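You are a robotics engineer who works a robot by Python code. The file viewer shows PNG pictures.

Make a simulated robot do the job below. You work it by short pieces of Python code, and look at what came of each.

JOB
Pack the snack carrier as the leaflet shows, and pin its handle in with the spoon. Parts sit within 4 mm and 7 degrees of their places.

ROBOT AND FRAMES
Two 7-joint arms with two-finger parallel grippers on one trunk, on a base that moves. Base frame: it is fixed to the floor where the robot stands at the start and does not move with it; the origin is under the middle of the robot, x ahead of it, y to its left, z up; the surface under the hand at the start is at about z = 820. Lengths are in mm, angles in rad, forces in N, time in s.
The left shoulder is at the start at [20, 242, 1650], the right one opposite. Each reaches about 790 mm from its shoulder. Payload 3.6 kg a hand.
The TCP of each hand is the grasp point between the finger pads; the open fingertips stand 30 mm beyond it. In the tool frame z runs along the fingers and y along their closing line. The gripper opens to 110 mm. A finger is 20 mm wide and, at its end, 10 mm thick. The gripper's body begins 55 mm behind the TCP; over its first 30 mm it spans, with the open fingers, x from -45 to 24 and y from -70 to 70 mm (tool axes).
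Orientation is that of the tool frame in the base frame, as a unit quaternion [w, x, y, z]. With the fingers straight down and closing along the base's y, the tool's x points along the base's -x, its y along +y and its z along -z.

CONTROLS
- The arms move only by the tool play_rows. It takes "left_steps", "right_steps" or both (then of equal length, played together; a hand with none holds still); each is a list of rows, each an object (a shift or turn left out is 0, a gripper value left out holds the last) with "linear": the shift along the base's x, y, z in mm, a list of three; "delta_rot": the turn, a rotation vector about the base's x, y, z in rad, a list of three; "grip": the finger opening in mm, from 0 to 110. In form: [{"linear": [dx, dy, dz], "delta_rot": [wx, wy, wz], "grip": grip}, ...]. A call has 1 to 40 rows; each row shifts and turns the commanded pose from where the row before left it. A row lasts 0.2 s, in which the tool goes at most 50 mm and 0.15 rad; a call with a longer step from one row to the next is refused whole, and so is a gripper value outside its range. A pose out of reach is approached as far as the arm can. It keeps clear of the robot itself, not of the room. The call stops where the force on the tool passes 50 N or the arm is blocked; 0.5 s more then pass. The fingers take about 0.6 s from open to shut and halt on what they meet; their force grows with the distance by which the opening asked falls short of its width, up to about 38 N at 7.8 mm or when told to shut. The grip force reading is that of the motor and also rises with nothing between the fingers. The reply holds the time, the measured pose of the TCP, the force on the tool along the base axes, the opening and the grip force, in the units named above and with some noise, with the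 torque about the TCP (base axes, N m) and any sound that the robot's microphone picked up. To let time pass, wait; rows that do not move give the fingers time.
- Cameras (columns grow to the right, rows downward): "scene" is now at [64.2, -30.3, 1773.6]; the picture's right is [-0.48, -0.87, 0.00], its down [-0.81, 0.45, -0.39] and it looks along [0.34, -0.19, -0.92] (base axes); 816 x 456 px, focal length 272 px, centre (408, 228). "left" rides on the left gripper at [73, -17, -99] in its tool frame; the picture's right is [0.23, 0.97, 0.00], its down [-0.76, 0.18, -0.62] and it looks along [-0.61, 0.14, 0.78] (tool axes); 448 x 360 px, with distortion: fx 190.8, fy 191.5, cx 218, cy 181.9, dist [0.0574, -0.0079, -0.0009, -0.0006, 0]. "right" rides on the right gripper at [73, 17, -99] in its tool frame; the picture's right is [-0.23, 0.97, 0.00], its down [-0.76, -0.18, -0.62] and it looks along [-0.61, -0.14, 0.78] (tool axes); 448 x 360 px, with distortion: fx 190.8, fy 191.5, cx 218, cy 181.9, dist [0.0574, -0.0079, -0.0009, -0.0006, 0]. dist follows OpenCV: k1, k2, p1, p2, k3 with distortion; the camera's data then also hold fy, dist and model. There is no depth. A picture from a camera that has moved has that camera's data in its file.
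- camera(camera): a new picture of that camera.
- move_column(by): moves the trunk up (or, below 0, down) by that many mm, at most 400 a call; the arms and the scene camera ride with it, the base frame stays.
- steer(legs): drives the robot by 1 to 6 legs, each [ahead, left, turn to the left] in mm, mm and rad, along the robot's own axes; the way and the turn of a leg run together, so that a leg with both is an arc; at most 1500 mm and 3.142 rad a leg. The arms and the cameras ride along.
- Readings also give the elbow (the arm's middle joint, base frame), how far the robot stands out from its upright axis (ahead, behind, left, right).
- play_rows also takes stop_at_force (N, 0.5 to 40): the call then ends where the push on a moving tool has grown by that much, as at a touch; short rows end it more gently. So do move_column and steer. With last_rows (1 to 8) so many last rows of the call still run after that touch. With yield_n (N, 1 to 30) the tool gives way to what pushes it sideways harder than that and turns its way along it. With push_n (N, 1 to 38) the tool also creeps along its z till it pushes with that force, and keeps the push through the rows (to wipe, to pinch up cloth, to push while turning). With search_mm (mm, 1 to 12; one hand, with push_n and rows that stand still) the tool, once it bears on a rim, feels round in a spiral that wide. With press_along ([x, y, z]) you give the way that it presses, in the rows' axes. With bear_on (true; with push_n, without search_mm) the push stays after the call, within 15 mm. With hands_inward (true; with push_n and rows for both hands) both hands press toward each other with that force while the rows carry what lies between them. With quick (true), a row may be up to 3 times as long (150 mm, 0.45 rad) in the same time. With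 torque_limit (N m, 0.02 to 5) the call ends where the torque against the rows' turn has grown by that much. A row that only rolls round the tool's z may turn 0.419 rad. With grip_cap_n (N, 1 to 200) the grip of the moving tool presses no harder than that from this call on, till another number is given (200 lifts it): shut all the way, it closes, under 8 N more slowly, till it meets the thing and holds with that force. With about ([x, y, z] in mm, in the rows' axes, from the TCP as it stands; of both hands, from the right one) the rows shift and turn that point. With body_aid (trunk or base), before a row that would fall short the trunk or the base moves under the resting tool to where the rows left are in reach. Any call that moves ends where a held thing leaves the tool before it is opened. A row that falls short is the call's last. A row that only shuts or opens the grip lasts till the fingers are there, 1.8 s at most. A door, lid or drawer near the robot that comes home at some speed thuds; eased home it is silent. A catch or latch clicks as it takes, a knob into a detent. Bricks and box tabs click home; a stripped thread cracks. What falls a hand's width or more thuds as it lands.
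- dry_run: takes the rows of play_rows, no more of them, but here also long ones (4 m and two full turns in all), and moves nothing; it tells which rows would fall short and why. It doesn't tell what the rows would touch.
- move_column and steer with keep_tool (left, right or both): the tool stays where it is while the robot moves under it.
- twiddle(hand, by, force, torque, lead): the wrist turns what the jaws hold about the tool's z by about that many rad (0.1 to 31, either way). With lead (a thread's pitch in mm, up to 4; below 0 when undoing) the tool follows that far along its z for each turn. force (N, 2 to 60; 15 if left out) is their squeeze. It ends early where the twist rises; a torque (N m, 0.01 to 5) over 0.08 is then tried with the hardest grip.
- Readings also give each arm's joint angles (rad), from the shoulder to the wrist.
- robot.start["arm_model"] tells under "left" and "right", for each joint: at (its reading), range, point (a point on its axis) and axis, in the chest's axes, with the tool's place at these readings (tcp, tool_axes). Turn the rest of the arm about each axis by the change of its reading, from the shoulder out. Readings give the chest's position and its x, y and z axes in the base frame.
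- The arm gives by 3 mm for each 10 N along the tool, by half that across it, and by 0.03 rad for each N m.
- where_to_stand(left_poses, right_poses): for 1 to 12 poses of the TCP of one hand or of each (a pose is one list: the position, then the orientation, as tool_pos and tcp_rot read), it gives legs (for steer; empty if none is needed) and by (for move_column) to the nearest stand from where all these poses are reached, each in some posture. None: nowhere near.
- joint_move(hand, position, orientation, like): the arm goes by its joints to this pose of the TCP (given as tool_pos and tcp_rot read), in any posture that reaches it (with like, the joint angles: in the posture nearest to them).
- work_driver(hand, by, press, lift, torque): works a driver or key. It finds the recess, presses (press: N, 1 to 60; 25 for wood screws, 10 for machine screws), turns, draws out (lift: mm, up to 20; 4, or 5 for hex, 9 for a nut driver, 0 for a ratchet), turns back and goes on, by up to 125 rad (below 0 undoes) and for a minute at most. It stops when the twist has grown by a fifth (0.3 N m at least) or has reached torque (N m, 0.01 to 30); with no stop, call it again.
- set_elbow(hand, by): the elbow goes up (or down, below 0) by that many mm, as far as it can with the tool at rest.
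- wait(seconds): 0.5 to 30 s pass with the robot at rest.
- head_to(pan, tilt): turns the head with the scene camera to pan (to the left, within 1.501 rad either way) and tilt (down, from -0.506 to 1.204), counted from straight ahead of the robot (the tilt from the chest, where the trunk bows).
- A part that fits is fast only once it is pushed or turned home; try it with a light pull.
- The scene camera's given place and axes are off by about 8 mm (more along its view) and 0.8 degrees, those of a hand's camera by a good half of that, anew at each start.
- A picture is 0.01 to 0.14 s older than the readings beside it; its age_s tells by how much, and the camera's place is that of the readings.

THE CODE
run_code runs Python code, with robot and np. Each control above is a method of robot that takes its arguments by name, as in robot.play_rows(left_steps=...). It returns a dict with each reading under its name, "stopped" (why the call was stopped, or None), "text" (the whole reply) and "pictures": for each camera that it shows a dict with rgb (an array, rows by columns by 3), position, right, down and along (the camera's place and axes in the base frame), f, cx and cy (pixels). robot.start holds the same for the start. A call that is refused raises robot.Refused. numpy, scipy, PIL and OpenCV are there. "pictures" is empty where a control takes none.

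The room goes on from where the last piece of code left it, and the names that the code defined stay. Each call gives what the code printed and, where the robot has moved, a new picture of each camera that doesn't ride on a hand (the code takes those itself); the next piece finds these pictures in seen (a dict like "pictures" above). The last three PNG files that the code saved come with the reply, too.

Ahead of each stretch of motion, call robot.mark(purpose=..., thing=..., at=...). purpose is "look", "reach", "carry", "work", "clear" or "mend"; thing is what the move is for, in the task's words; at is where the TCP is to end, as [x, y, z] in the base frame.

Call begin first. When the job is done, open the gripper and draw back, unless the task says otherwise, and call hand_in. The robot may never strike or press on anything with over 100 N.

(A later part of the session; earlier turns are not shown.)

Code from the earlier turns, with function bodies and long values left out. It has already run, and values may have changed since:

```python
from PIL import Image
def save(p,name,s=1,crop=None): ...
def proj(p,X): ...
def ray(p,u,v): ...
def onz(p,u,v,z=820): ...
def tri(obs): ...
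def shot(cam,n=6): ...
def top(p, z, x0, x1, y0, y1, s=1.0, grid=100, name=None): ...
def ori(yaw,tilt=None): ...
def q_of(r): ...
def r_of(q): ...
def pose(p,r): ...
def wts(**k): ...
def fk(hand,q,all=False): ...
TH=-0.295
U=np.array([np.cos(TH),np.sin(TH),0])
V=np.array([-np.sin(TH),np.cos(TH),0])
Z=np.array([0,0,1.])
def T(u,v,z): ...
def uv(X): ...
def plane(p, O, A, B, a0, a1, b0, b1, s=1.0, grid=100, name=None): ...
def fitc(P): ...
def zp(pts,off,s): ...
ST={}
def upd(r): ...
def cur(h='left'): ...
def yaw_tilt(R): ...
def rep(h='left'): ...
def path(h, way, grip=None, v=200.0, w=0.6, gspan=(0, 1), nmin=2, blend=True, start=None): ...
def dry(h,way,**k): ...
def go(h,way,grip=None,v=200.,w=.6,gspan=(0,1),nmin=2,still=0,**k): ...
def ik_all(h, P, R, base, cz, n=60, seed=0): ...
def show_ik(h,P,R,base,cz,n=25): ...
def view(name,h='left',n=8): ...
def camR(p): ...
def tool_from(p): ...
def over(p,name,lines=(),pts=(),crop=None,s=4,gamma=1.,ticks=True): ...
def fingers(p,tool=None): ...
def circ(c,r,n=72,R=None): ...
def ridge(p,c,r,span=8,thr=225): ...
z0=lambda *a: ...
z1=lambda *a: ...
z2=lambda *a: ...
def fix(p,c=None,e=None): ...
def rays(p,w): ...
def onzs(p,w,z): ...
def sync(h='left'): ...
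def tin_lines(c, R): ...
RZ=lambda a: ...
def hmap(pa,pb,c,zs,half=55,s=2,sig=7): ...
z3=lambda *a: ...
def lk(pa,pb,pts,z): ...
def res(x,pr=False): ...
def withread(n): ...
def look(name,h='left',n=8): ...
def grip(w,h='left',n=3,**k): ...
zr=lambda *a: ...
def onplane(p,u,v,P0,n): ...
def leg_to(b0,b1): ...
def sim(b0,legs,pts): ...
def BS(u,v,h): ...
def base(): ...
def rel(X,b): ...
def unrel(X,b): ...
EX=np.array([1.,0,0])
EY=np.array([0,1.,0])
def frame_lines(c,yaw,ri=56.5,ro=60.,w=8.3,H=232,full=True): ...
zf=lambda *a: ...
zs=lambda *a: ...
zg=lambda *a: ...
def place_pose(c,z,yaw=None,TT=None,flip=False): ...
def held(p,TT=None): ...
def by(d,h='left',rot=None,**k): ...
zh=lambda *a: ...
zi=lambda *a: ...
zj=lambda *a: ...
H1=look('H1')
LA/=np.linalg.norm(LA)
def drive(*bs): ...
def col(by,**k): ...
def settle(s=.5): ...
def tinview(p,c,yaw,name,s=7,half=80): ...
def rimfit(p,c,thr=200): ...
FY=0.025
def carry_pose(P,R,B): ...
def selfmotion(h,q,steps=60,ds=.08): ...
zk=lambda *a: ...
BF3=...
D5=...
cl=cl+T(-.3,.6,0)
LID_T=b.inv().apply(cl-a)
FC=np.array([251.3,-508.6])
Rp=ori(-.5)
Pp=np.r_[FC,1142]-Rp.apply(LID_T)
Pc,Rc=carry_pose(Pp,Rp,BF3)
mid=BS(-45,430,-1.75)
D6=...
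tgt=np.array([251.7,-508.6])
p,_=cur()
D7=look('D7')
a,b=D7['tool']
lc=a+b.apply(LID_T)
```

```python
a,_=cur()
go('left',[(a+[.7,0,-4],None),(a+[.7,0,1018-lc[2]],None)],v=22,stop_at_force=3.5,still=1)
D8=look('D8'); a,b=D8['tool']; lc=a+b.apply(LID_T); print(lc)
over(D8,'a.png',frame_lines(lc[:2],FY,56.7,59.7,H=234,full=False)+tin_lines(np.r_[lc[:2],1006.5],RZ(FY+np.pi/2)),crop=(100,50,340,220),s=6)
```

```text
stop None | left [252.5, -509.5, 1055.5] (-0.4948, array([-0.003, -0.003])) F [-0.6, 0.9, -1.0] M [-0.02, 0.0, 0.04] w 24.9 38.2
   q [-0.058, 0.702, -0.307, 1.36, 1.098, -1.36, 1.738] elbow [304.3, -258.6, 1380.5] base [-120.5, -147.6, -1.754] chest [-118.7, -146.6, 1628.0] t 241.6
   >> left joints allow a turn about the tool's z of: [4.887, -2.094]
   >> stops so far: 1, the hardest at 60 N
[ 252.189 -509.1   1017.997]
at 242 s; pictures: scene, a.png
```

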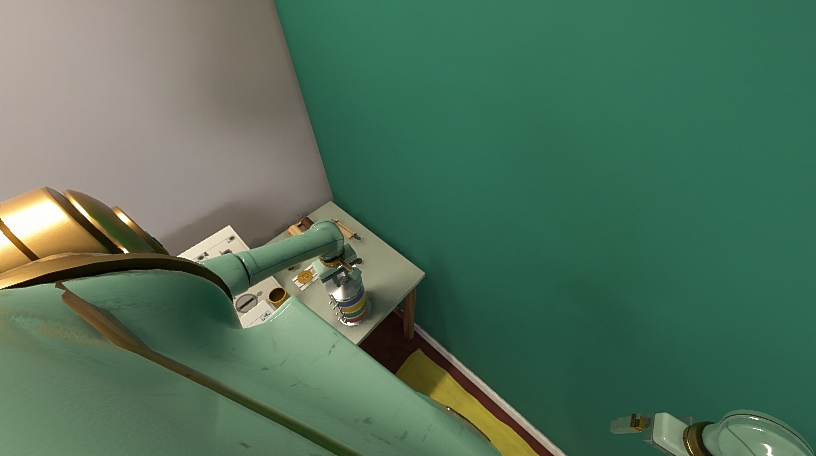

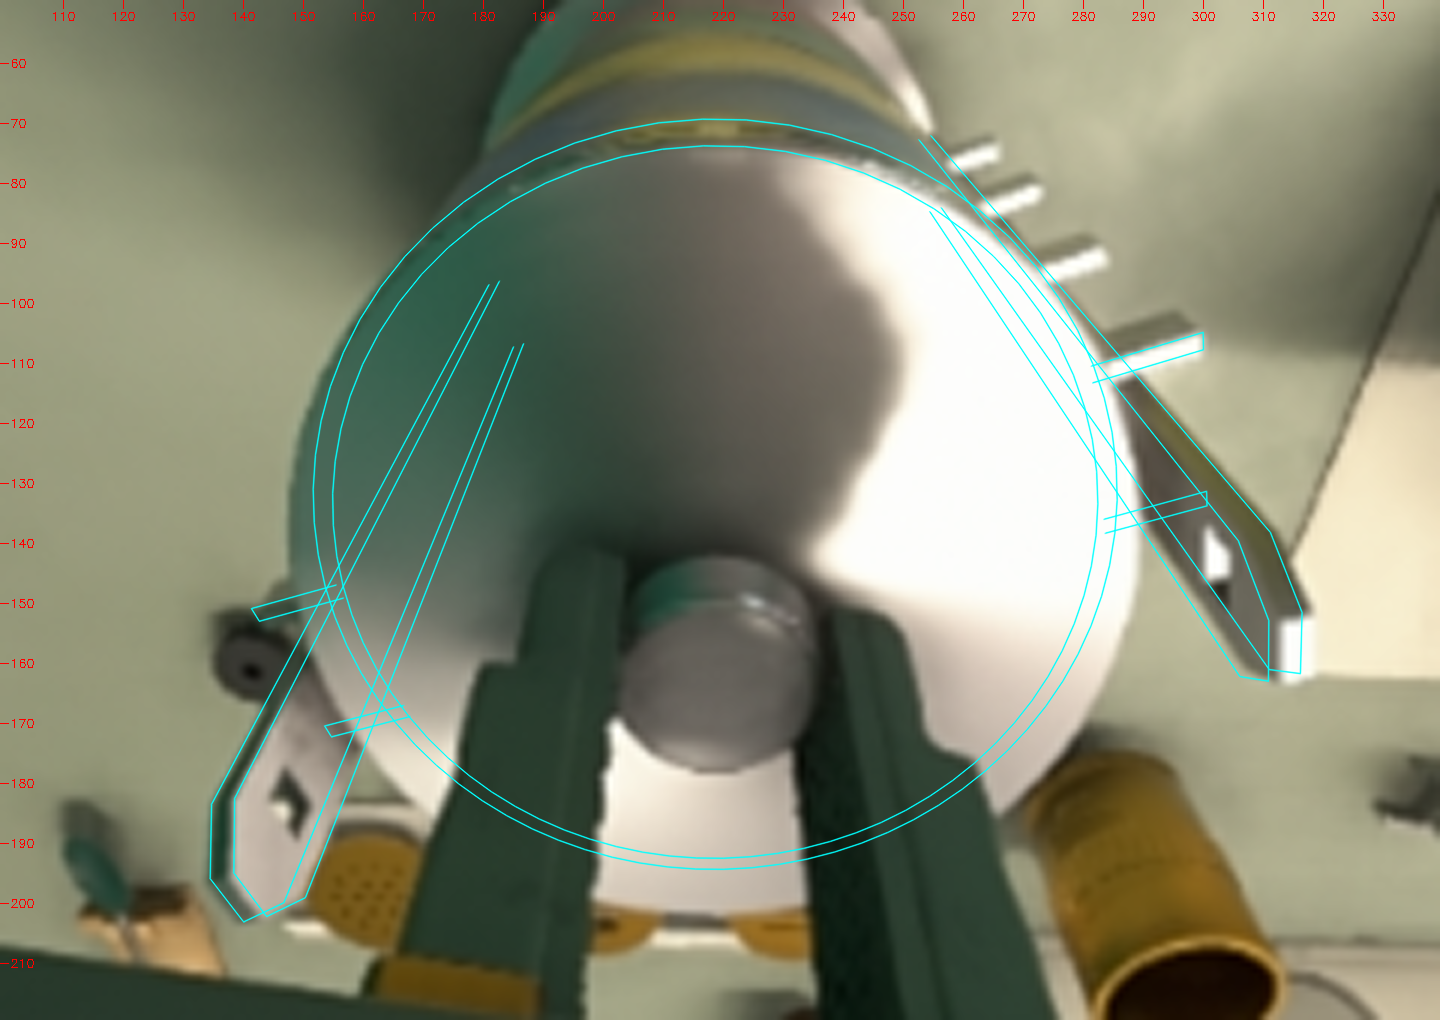

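```python
a,_=cur()
go('left',[(a+[0,.3,-15],None)],v=9,stop_at_force=3.5,still=2)
D9=look('D9'); a,b=D9['tool']; lc=a+b.apply(LID_T); print(lc)
over(D9,'a.png',[circ(lc,55,R=b)]+tin_lines(np.r_[lc[:2],1006.5],RZ(FY+np.pi/2))[2:],crop=(100,50,340,220),s=6)
i1=over(D9,None,crop=(120,160,170,220),s=16); i2=over(D9,None,crop=(280,118,330,178),s=16)
Image.fromarray(np.hstack([i1,i2])).save('b.png')
```

```text
stop stopped in row 8 (left hand): the force on the tool changed by as much as was asked; the commanded pose now lies on the row's line, as far along as the tool got | left [252.4, -508.3, 1046.8] (-0.4948, array([-0.002, -0.001])) F [0.5, -1.1, -0.1] M [0.01, -0.02, 0.0] w 24.9 37.7
   q [-0.044, 0.684, -0.316, 1.314, 1.082, -1.332, 1.71] elbow [302.5, -261.8, 1375.2] base [-120.5, -147.6, -1.754] chest [-118.7, -146.5, 1628.0] t 243.7
   >> left joints allow a turn about the tool's z of: [4.887, -3.316]
   >> stops so far: 1, the hardest at 60 N
   >> stopped in row 8 (left hand): the force on the tool changed by as much as was asked; the commanded pose now lies on the row's line, as far along as the tool got
[ 252.108 -507.827 1009.298]
at 244 s; pictures: scene, a.png, b.png
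```

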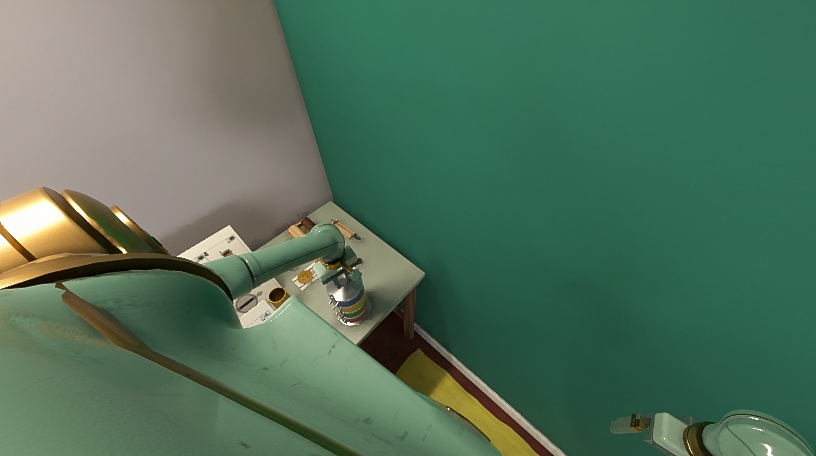

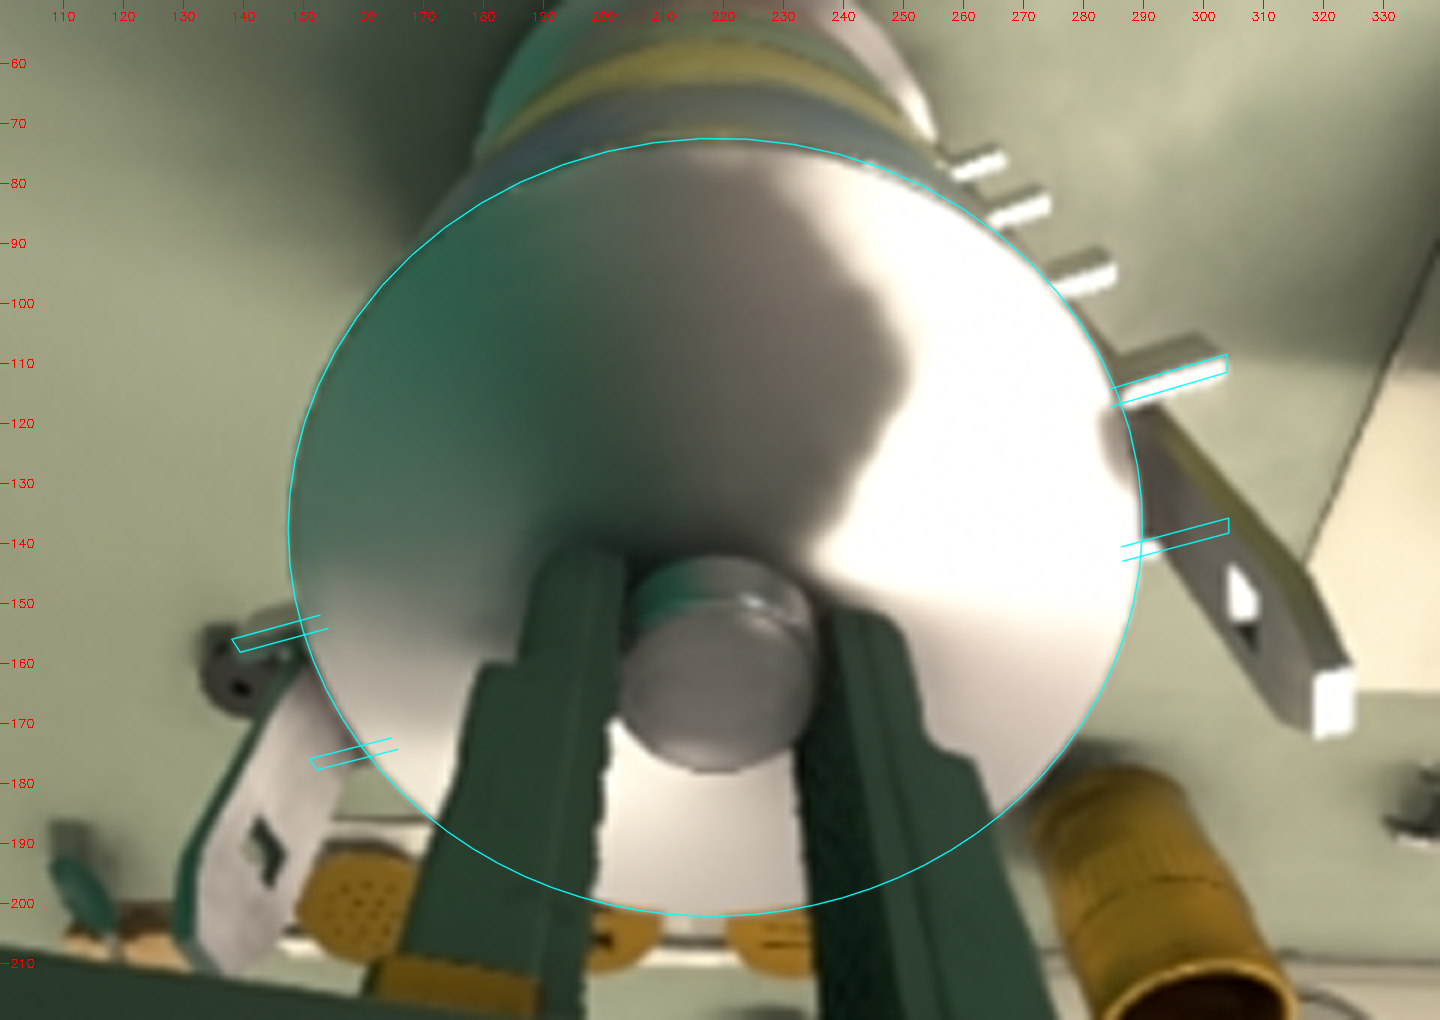

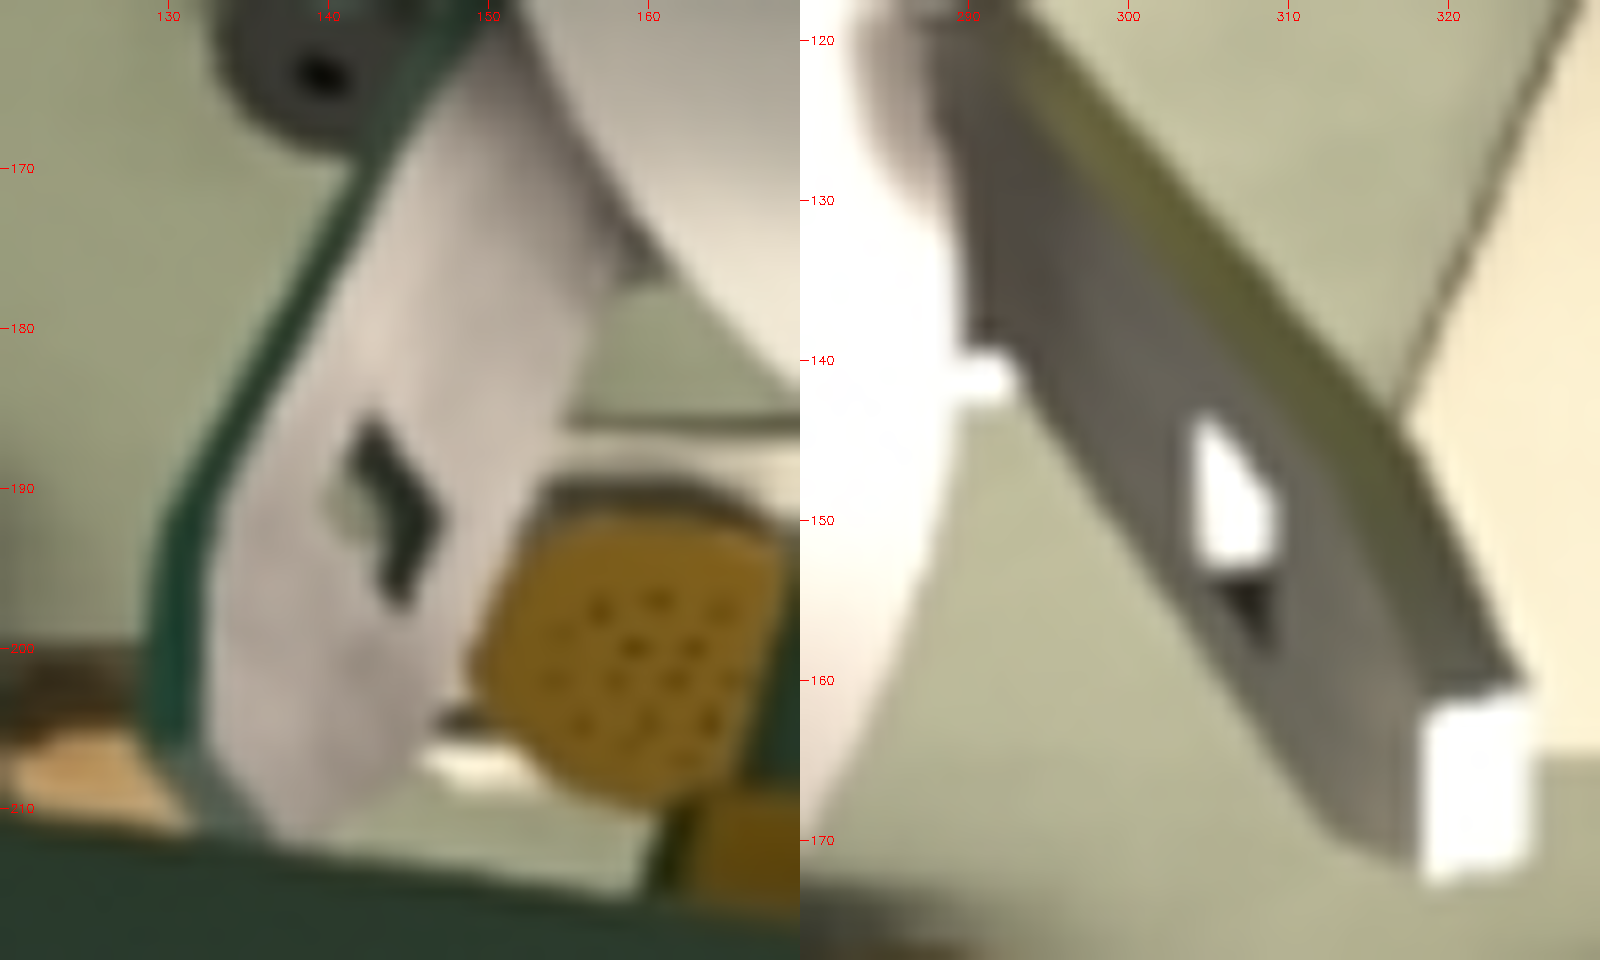

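```python
r=upd(robot.play_rows(left_steps=[{'linear':[0,0,-0.6]},{'linear':[0,0,0]},{'linear':[0,0,0]}])); rep()
robot.mark(purpose='clear',thing='lid',at=[252,-508,1125])
grip(44,n=1)
by([0,0,75],v=120,still=2)
D10=look('D10'); FC=np.array([252.,-507.8])
over(D10,'a.png',frame_lines(FC,FY,57,60,H=234,full=False)+[circ(np.r_[FC,1008.5],55)],crop=(130,40,320,190),s=7)
ex=RZ(FY).apply(EX); ey=RZ(FY).apply(EY)
ims=[plane(p,np.r_[c,0]+s*57.2*ey,Z,ex,1000,1062,-16,16,12,5) for p,c in((D9,[252.1,-507.8]),(D8,[252.2,-508.7])) for s in(1,-1)]
Image.fromarray(np.hstack(ims)).save('b.png')
over(H1,'c.png',crop=(240,10,340,95),s=13,gamma=.8)
```

```text
stop None | left [252.4, -508.2, 1046.8] (-0.4948, array([-0.002, -0.001])) F [-0.7, 1.0, 0.2] M [0.02, -0.01, 0.03] w 24.9 37.9
   q [-0.044, 0.684, -0.316, 1.314, 1.082, -1.332, 1.71] elbow [302.5, -261.8, 1375.2] base [-120.5, -147.6, -1.754] chest [-118.7, -146.5, 1628.0] t 244.3
   >> left joints allow a turn about the tool's z of: [4.887, -3.316]
   >> stops so far: 1, the hardest at 60 N
stop None | left [252.5, -508.2, 1045.7] (-0.4948, array([-0.002, -0.001])) F [0.3, -0.1, -0.8] M [0.03, 0.01, 0.01] w 43.7 0.1
   q [-0.04, 0.681, -0.318, 1.309, 1.08, -1.33, 1.707] elbow [299.7, -262.4, 1377.5] base [-120.5, -147.6, -1.754] chest [-118.7, -146.6, 1628.0] t 244.9
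   >> left joints allow a turn about the tool's z of: [4.887, -3.316]
   >> stops so far: 1, the hardest at 60 N
stop None | left [252.3, -507.7, 1120.2] (-0.4948, array([-0.002, -0.001])) F [-0.1, -0.7, 0.5] M [0.02, 0.02, 0.0] w 43.7 0.2
   q [-0.133, 0.829, -0.25, 1.62, 1.23, -1.536, 1.916] elbow [337.4, -247.9, 1408.7] base [-120.5, -147.6, -1.754] chest [-118.7, -146.5, 1628.0] t 246.4
   >> left joints allow a turn about the tool's z of: [5.061, -1.92]
   >> stops so far: 1, the hardest at 60 N
at 246 s; pictures: scene, a.png, b.png, c.png
```

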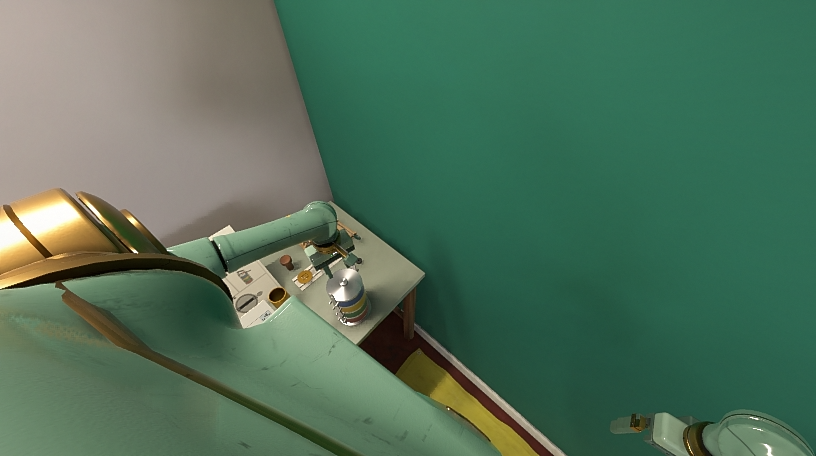

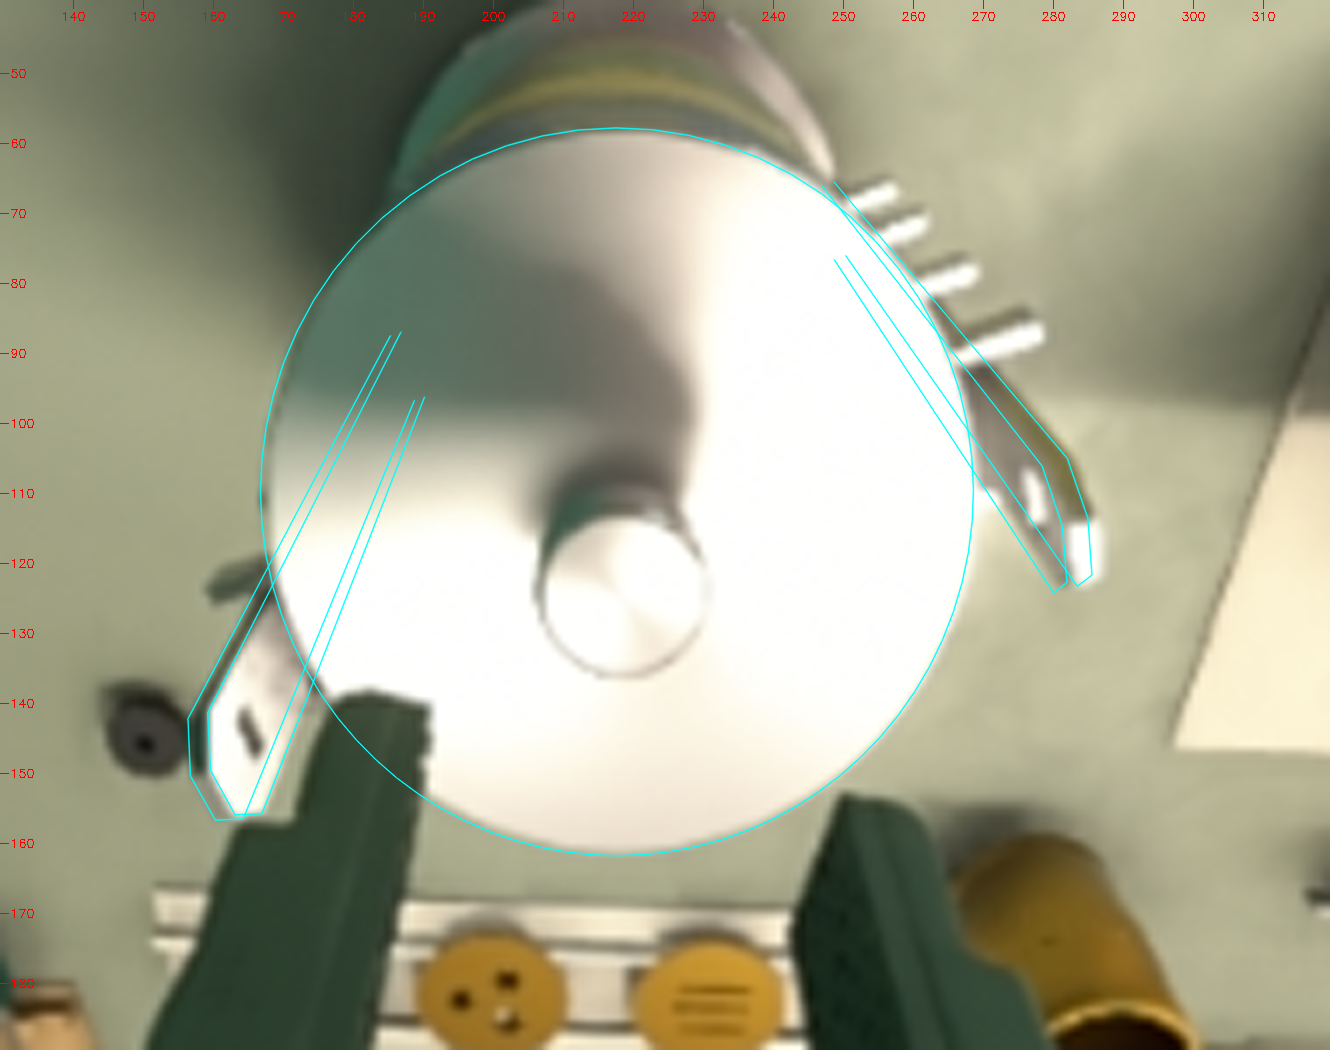

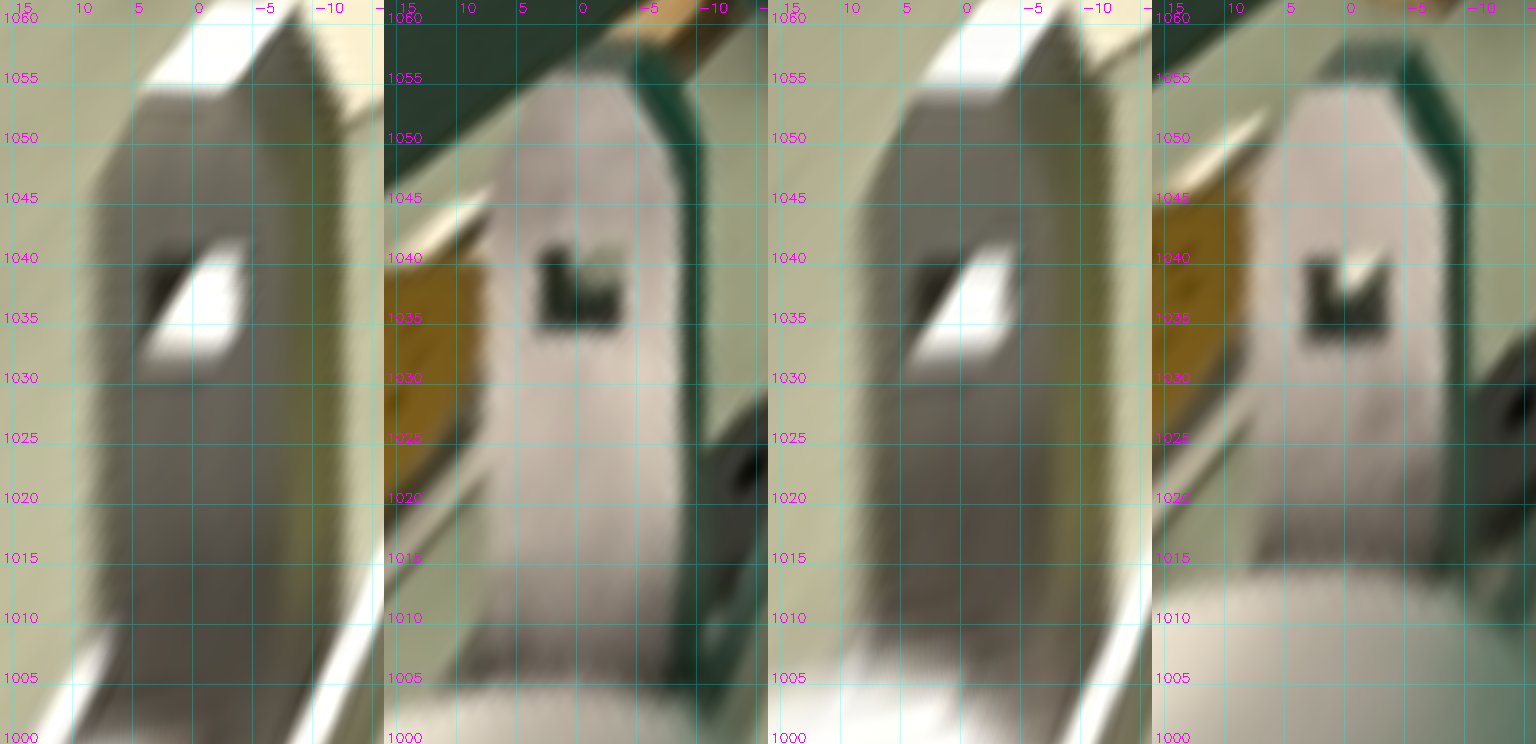

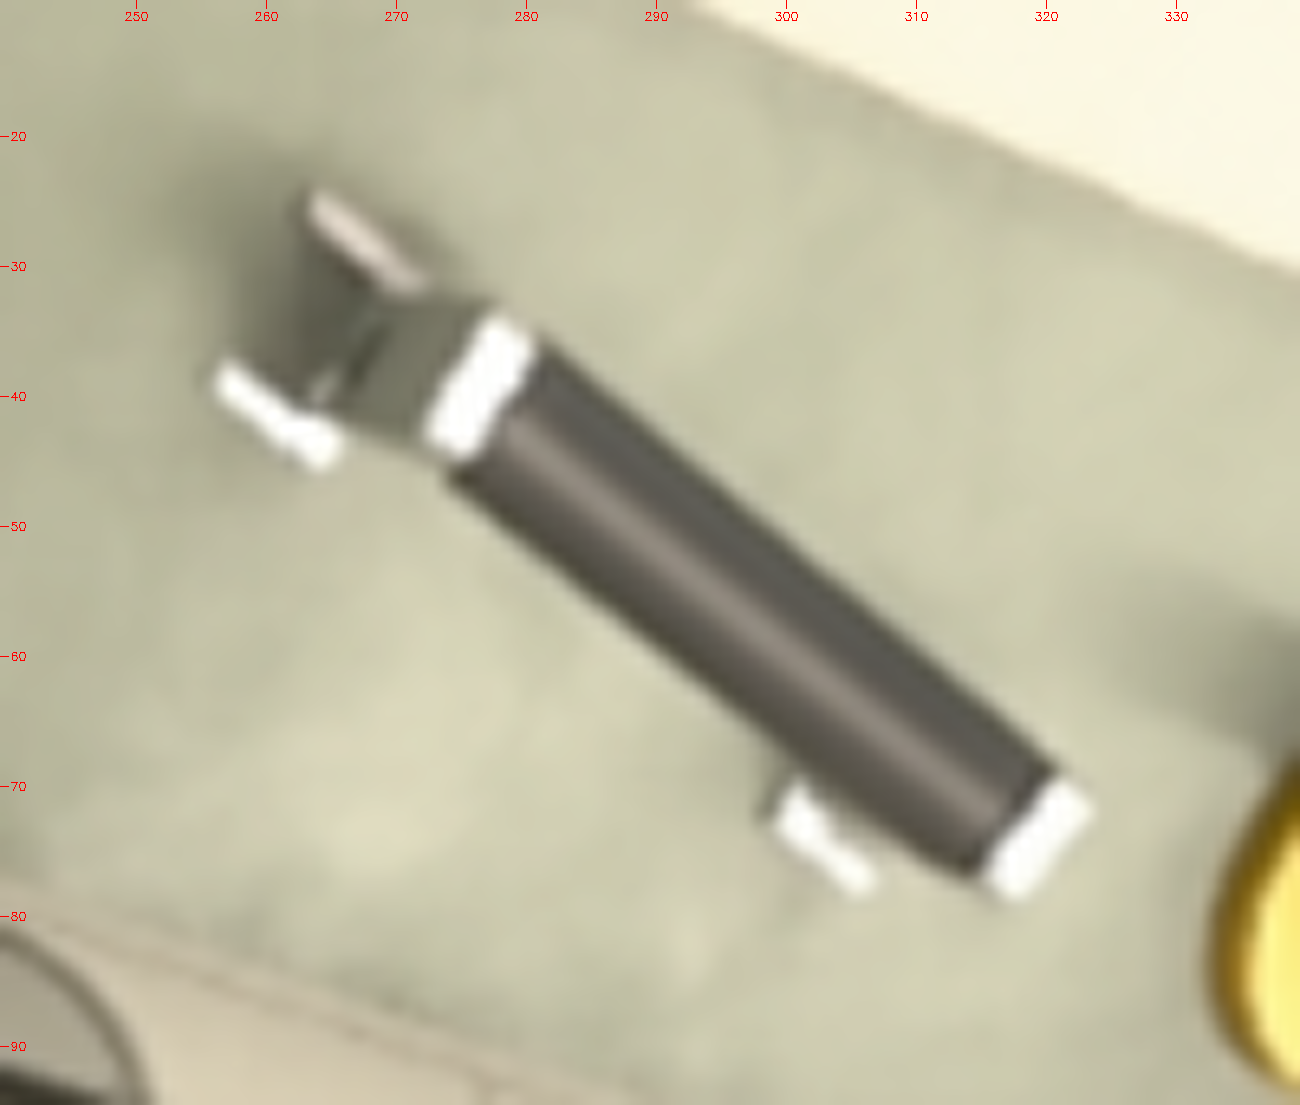

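```python
zl=lambda *a: zp([a],(240,10),13)[0]
for z in(890,900,910,920,930):
    a,b=onz(H1,*zl(482,388),z),onz(H1,*zl(1040,835),z); print(z,uv(a),uv(b),np.linalg.norm(a-b))
print(uv(H1['position']))
i1=over(D6,None,crop=(310,130,390,220),s=10,gamma=.8); i2=over(D10,None,crop=(305,125,385,215),s=10,gamma=.8)
Image.fromarray(np.hstack([i1,i2])).save('a.png')
show_ik('left',T(580,-110,925),ori(TH-1.57),base(),1500)
```

```text
890 [ 565.337 -137.133  890.   ] [588.847 -37.209 890.   ] 102.65206463637102
900 [ 565.714 -139.637  900.   ] [588.647 -42.164 900.   ] 100.13469128134184
910 [ 566.09  -142.141  910.   ] [588.447 -47.118 910.   ] 97.61731792631262
920 [ 566.467 -144.644  920.   ] [588.247 -52.072 920.   ] 95.09994457128346
930 [ 566.844 -147.148  930.   ] [588.047 -57.026 930.   ] 92.58257121625428
[ 580.694 -239.232 1297.774]
25 solutions
  q [-0.07  0.39  1.51  0.91  0.55 -1.54 -1.2 ] elbow [ 259. -219. 1221.] uv [ 312. -135. 1221.]
  q [-0.36  0.47  1.03  0.92  1.   -1.42 -0.95] elbow [ 289. -162. 1243.] uv [ 323.  -71. 1243.]
  q [-0.61  0.68  0.52  0.92  1.41 -1.12 -0.81] elbow [ 338. -138. 1292.] uv [ 363.  -34. 1292.]
  q [ 0.39  1.21 -2.29  0.92 -2.25 -0.48 -2.04] elbow [ 387. -294. 1370.] uv [ 456. -169. 1370.]
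  q [-0.11  1.26 -1.45  0.92 -0.12  0.4   1.34] elbow [ 399. -254. 1376.] uv [ 456. -127. 1376.]
at 246 s; pictures: a.png
```

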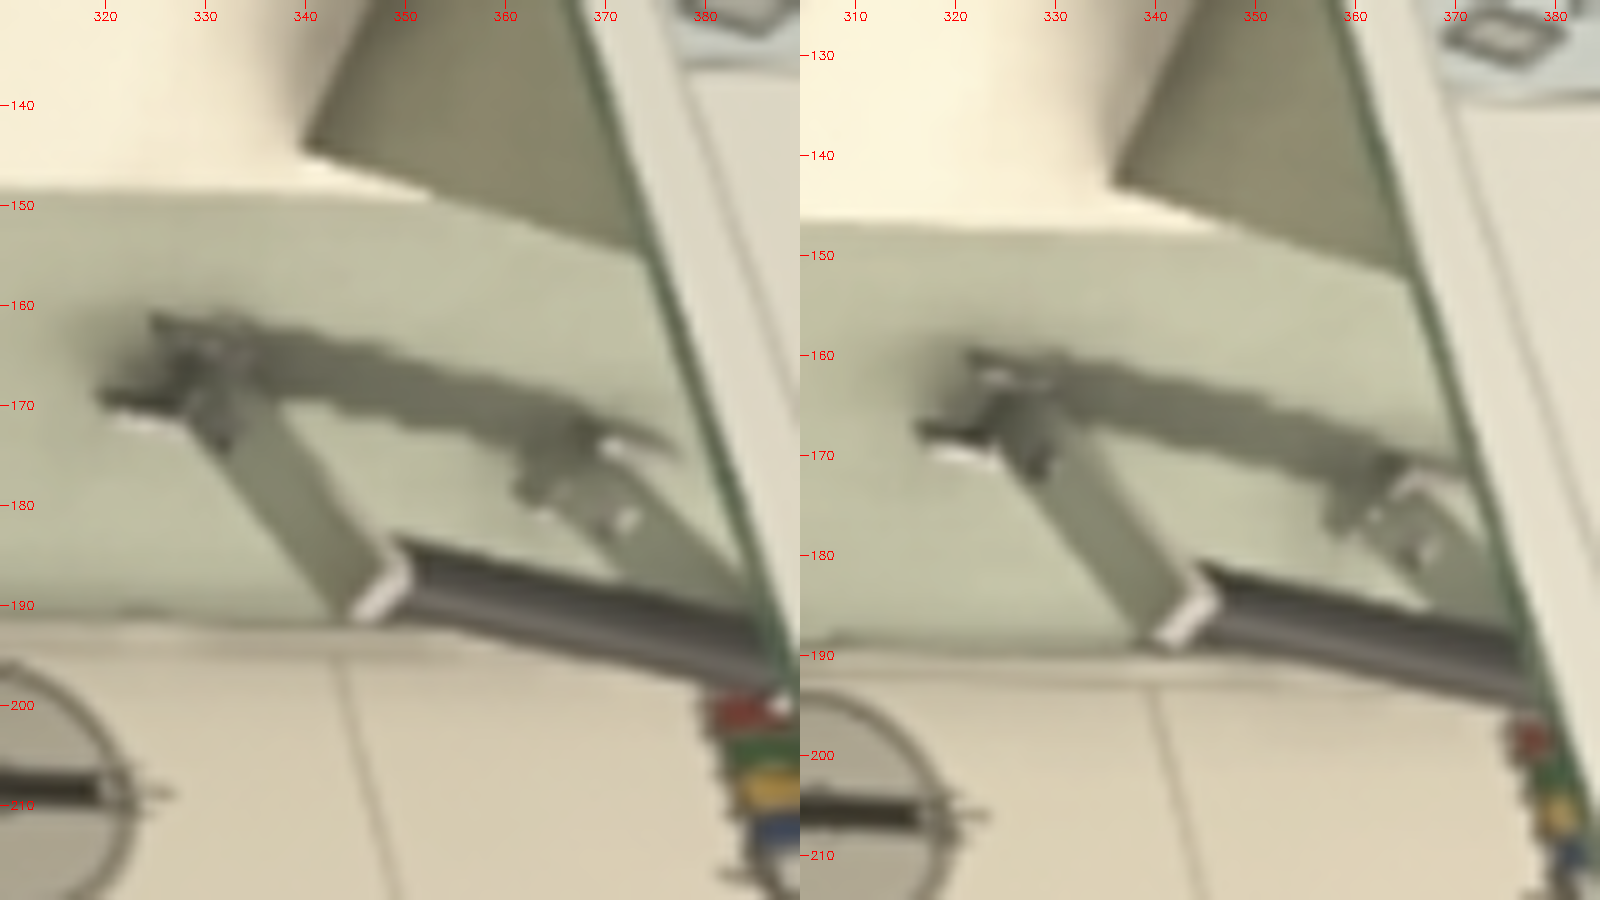

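```python
t,e=tri([(H1,*zl(482,388)),(D6,*zp([(382,583)],(310,130),10)[0]),(D10,*zp([(388,607)],(305,125),10)[0])]); print(uv(t),e)
t2=onz(H1,*zl(1040,835),t[2]); print(uv(t2),np.linalg.norm(t2-t))
hc=(t+t2)/2; hd=(t2-t); hy=np.arctan2(hd[1],hd[0]); print(uv(hc),hy)
Rg=ori(hy-np.pi)
way=[(T(510,-310,1135),ori(-1.0)),(T(570,-200,1125),ori(-1.5)),([hc[0],hc[1],1085],Rg)]
robot.mark(purpose='reach',thing='handle',at=[float(hc[0]),float(hc[1]),float(hc[2]+3)])
if 'every row' in dry('left',way):
    go('left',way,grip=44,still=2)
    K1=look('K1'); save(K1,'a.png',3); print(uv(np.array(ST['left_elbow'])))
    plane(K1,T(642,0,820),LA,V,0,310,-295,135,3.5,0,'b.png')
```

```text
[ 566.224 -139.757  897.078] [array([-0.6,  0.3]), array([ 0.7, -0.2]), array([-0.2,  0. ])]
[588.705 -40.716 897.078] 101.56088722647269
[577.465 -90.237 897.078] 1.0525916272590905
15 every row is in reach
stop None | left [526.8, -253.5, 1084.1] (-2.0926, array([-0.005, -0.003])) F [0.1, 0.0, -0.5] M [0.01, 0.03, 0.02] w 43.7 0.0
   q [-0.89, 0.845, 0.339, 1.087, 1.677, -0.922, -0.974] elbow [372.8, -114.5, 1479.4] base [-120.5, -147.6, -1.754] chest [-119.2, -147.0, 1627.7] t 249.9
   >> left joints allow a turn about the tool's z of: [1.92, -4.538]
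   >> stops so far: 1, the hardest at 60 N
[ 389.986   -1.166 1479.4  ]
at 250 s; pictures: scene, a.png, b.png
```

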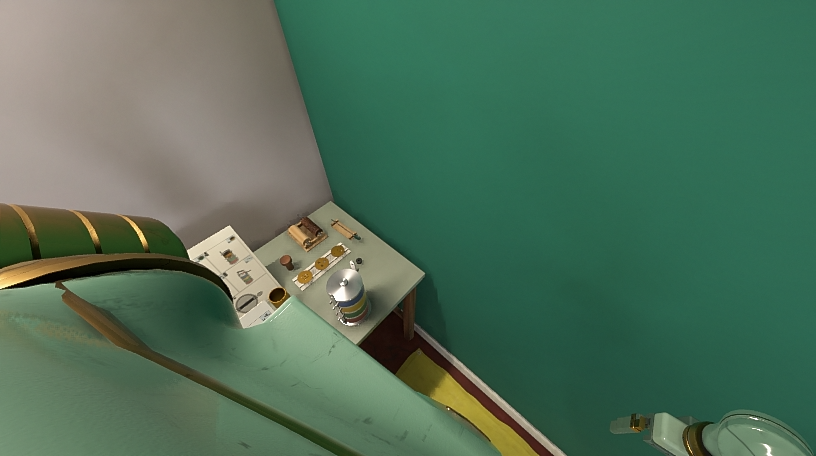

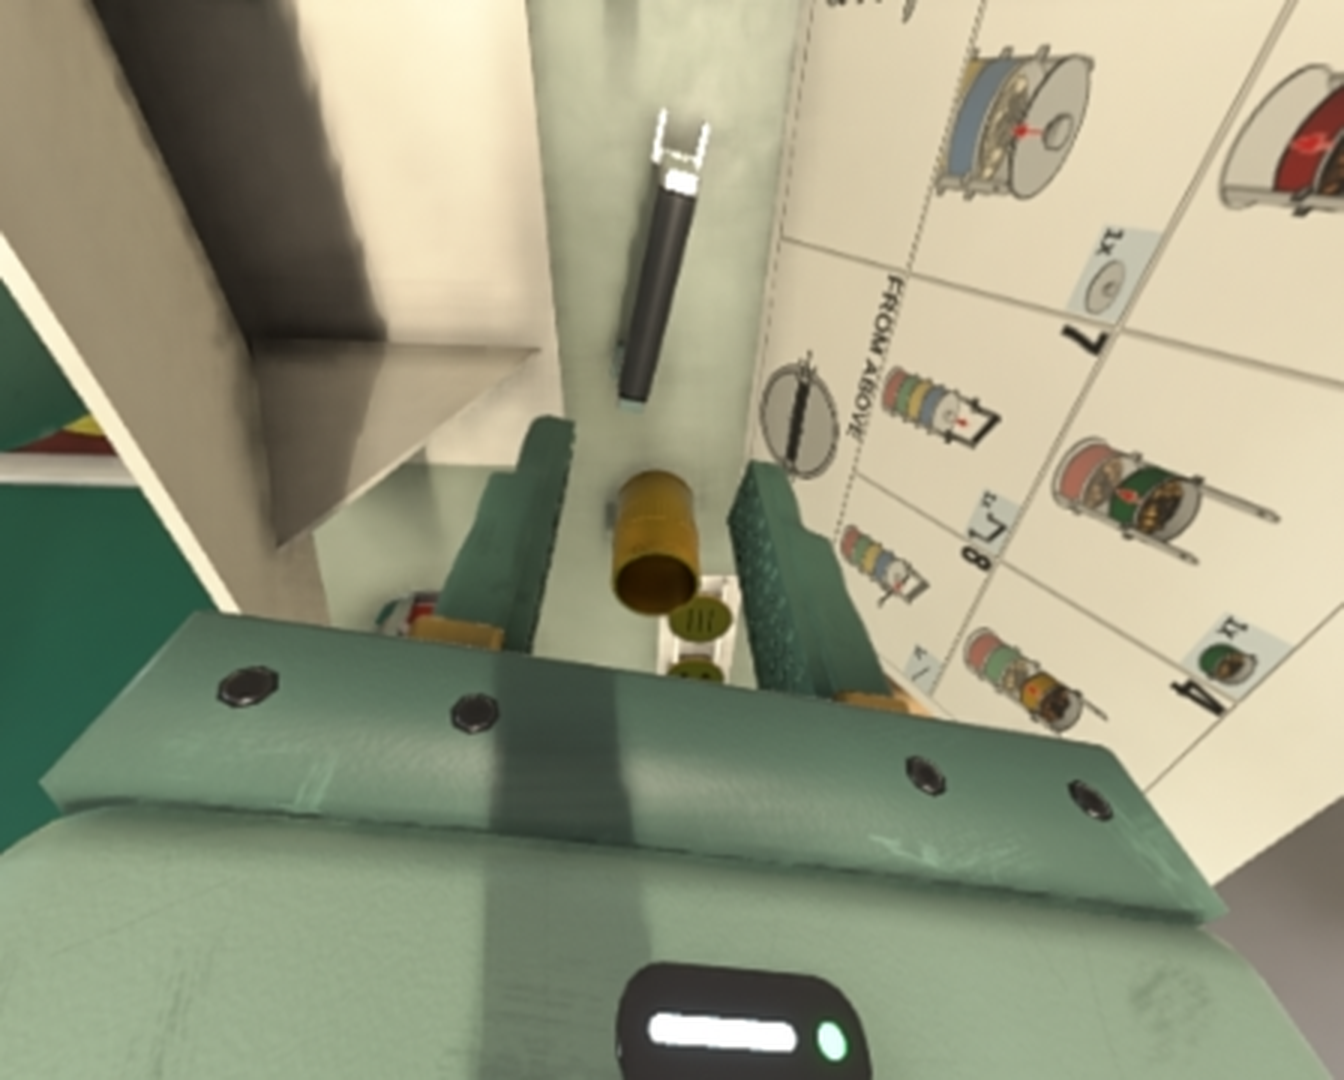

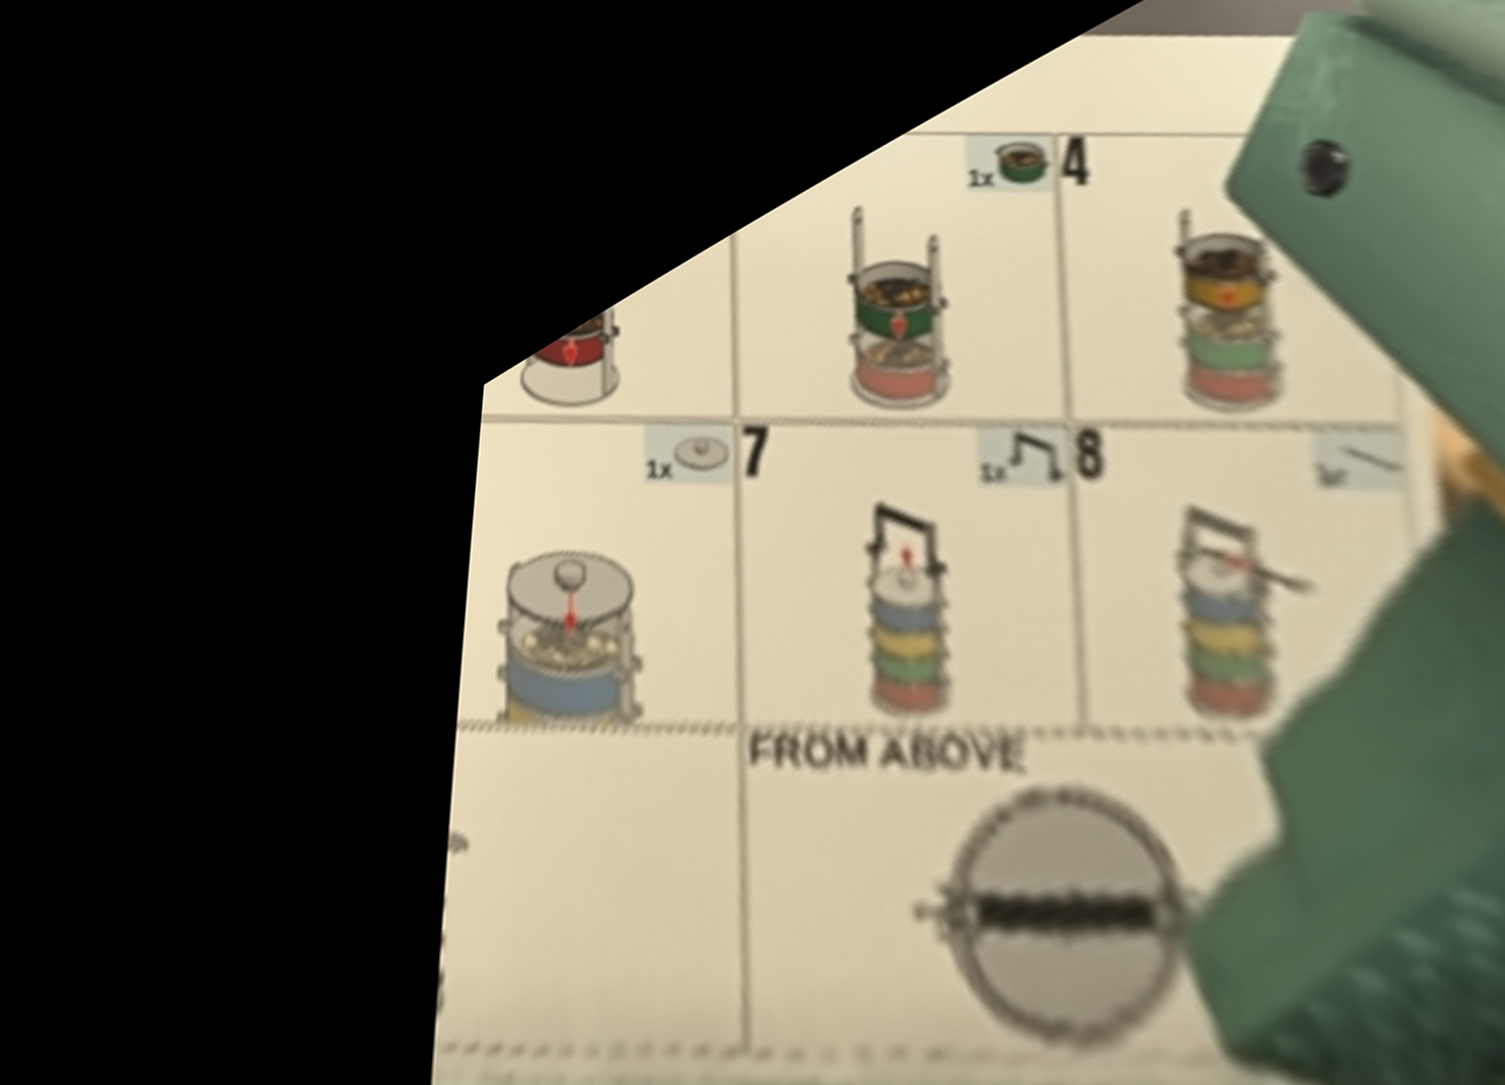

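```python
col(-150); settle()
K2=look('K2'); print(uv(np.array(ST['left_elbow'])))
A_=RZ(hy).apply(EX); B_=RZ(hy).apply(EY)
Image.fromarray(np.hstack([plane(p,hc,A_,B_,-75,80,-30,30,7,10) for p in(H1,K1,K2)])).save('a.png')
over(K2,'b.png',crop=(180,40,260,130),s=12,gamma=.9)
LA=T(128,0,278); LA/=np.linalg.norm(LA)
plane(K2,T(638,0,820),LA,V,0,190,-295,-60,6,0,'c.png')
```

```text
stop None | left [526.0, -254.1, 935.8] (-2.0926, array([-0.004, -0.   ])) F [-0.4, -0.2, -0.9] M [-0.01, 0.0, 0.0] w 43.7 0.1
   q [-0.867, 0.805, 0.4, 1.089, 1.63, -0.974, -0.97] elbow [368.9, -114.7, 1323.9] base [-120.5, -147.6, -1.754] chest [-118.9, -149.7, 1477.7] t 252.3
   >> stops so far: 1, the hardest at 60 N
settled [526.0, -254.1, 935.4] (-2.0916, array([-0.003,  0.001])) [-0.9, -0.1, -0.4] [0.0, 0.0, -0.01] 43.7
[ 386.058   -3.718 1319.2  ]
at 253 s; pictures: scene, a.png, b.png, c.png
```

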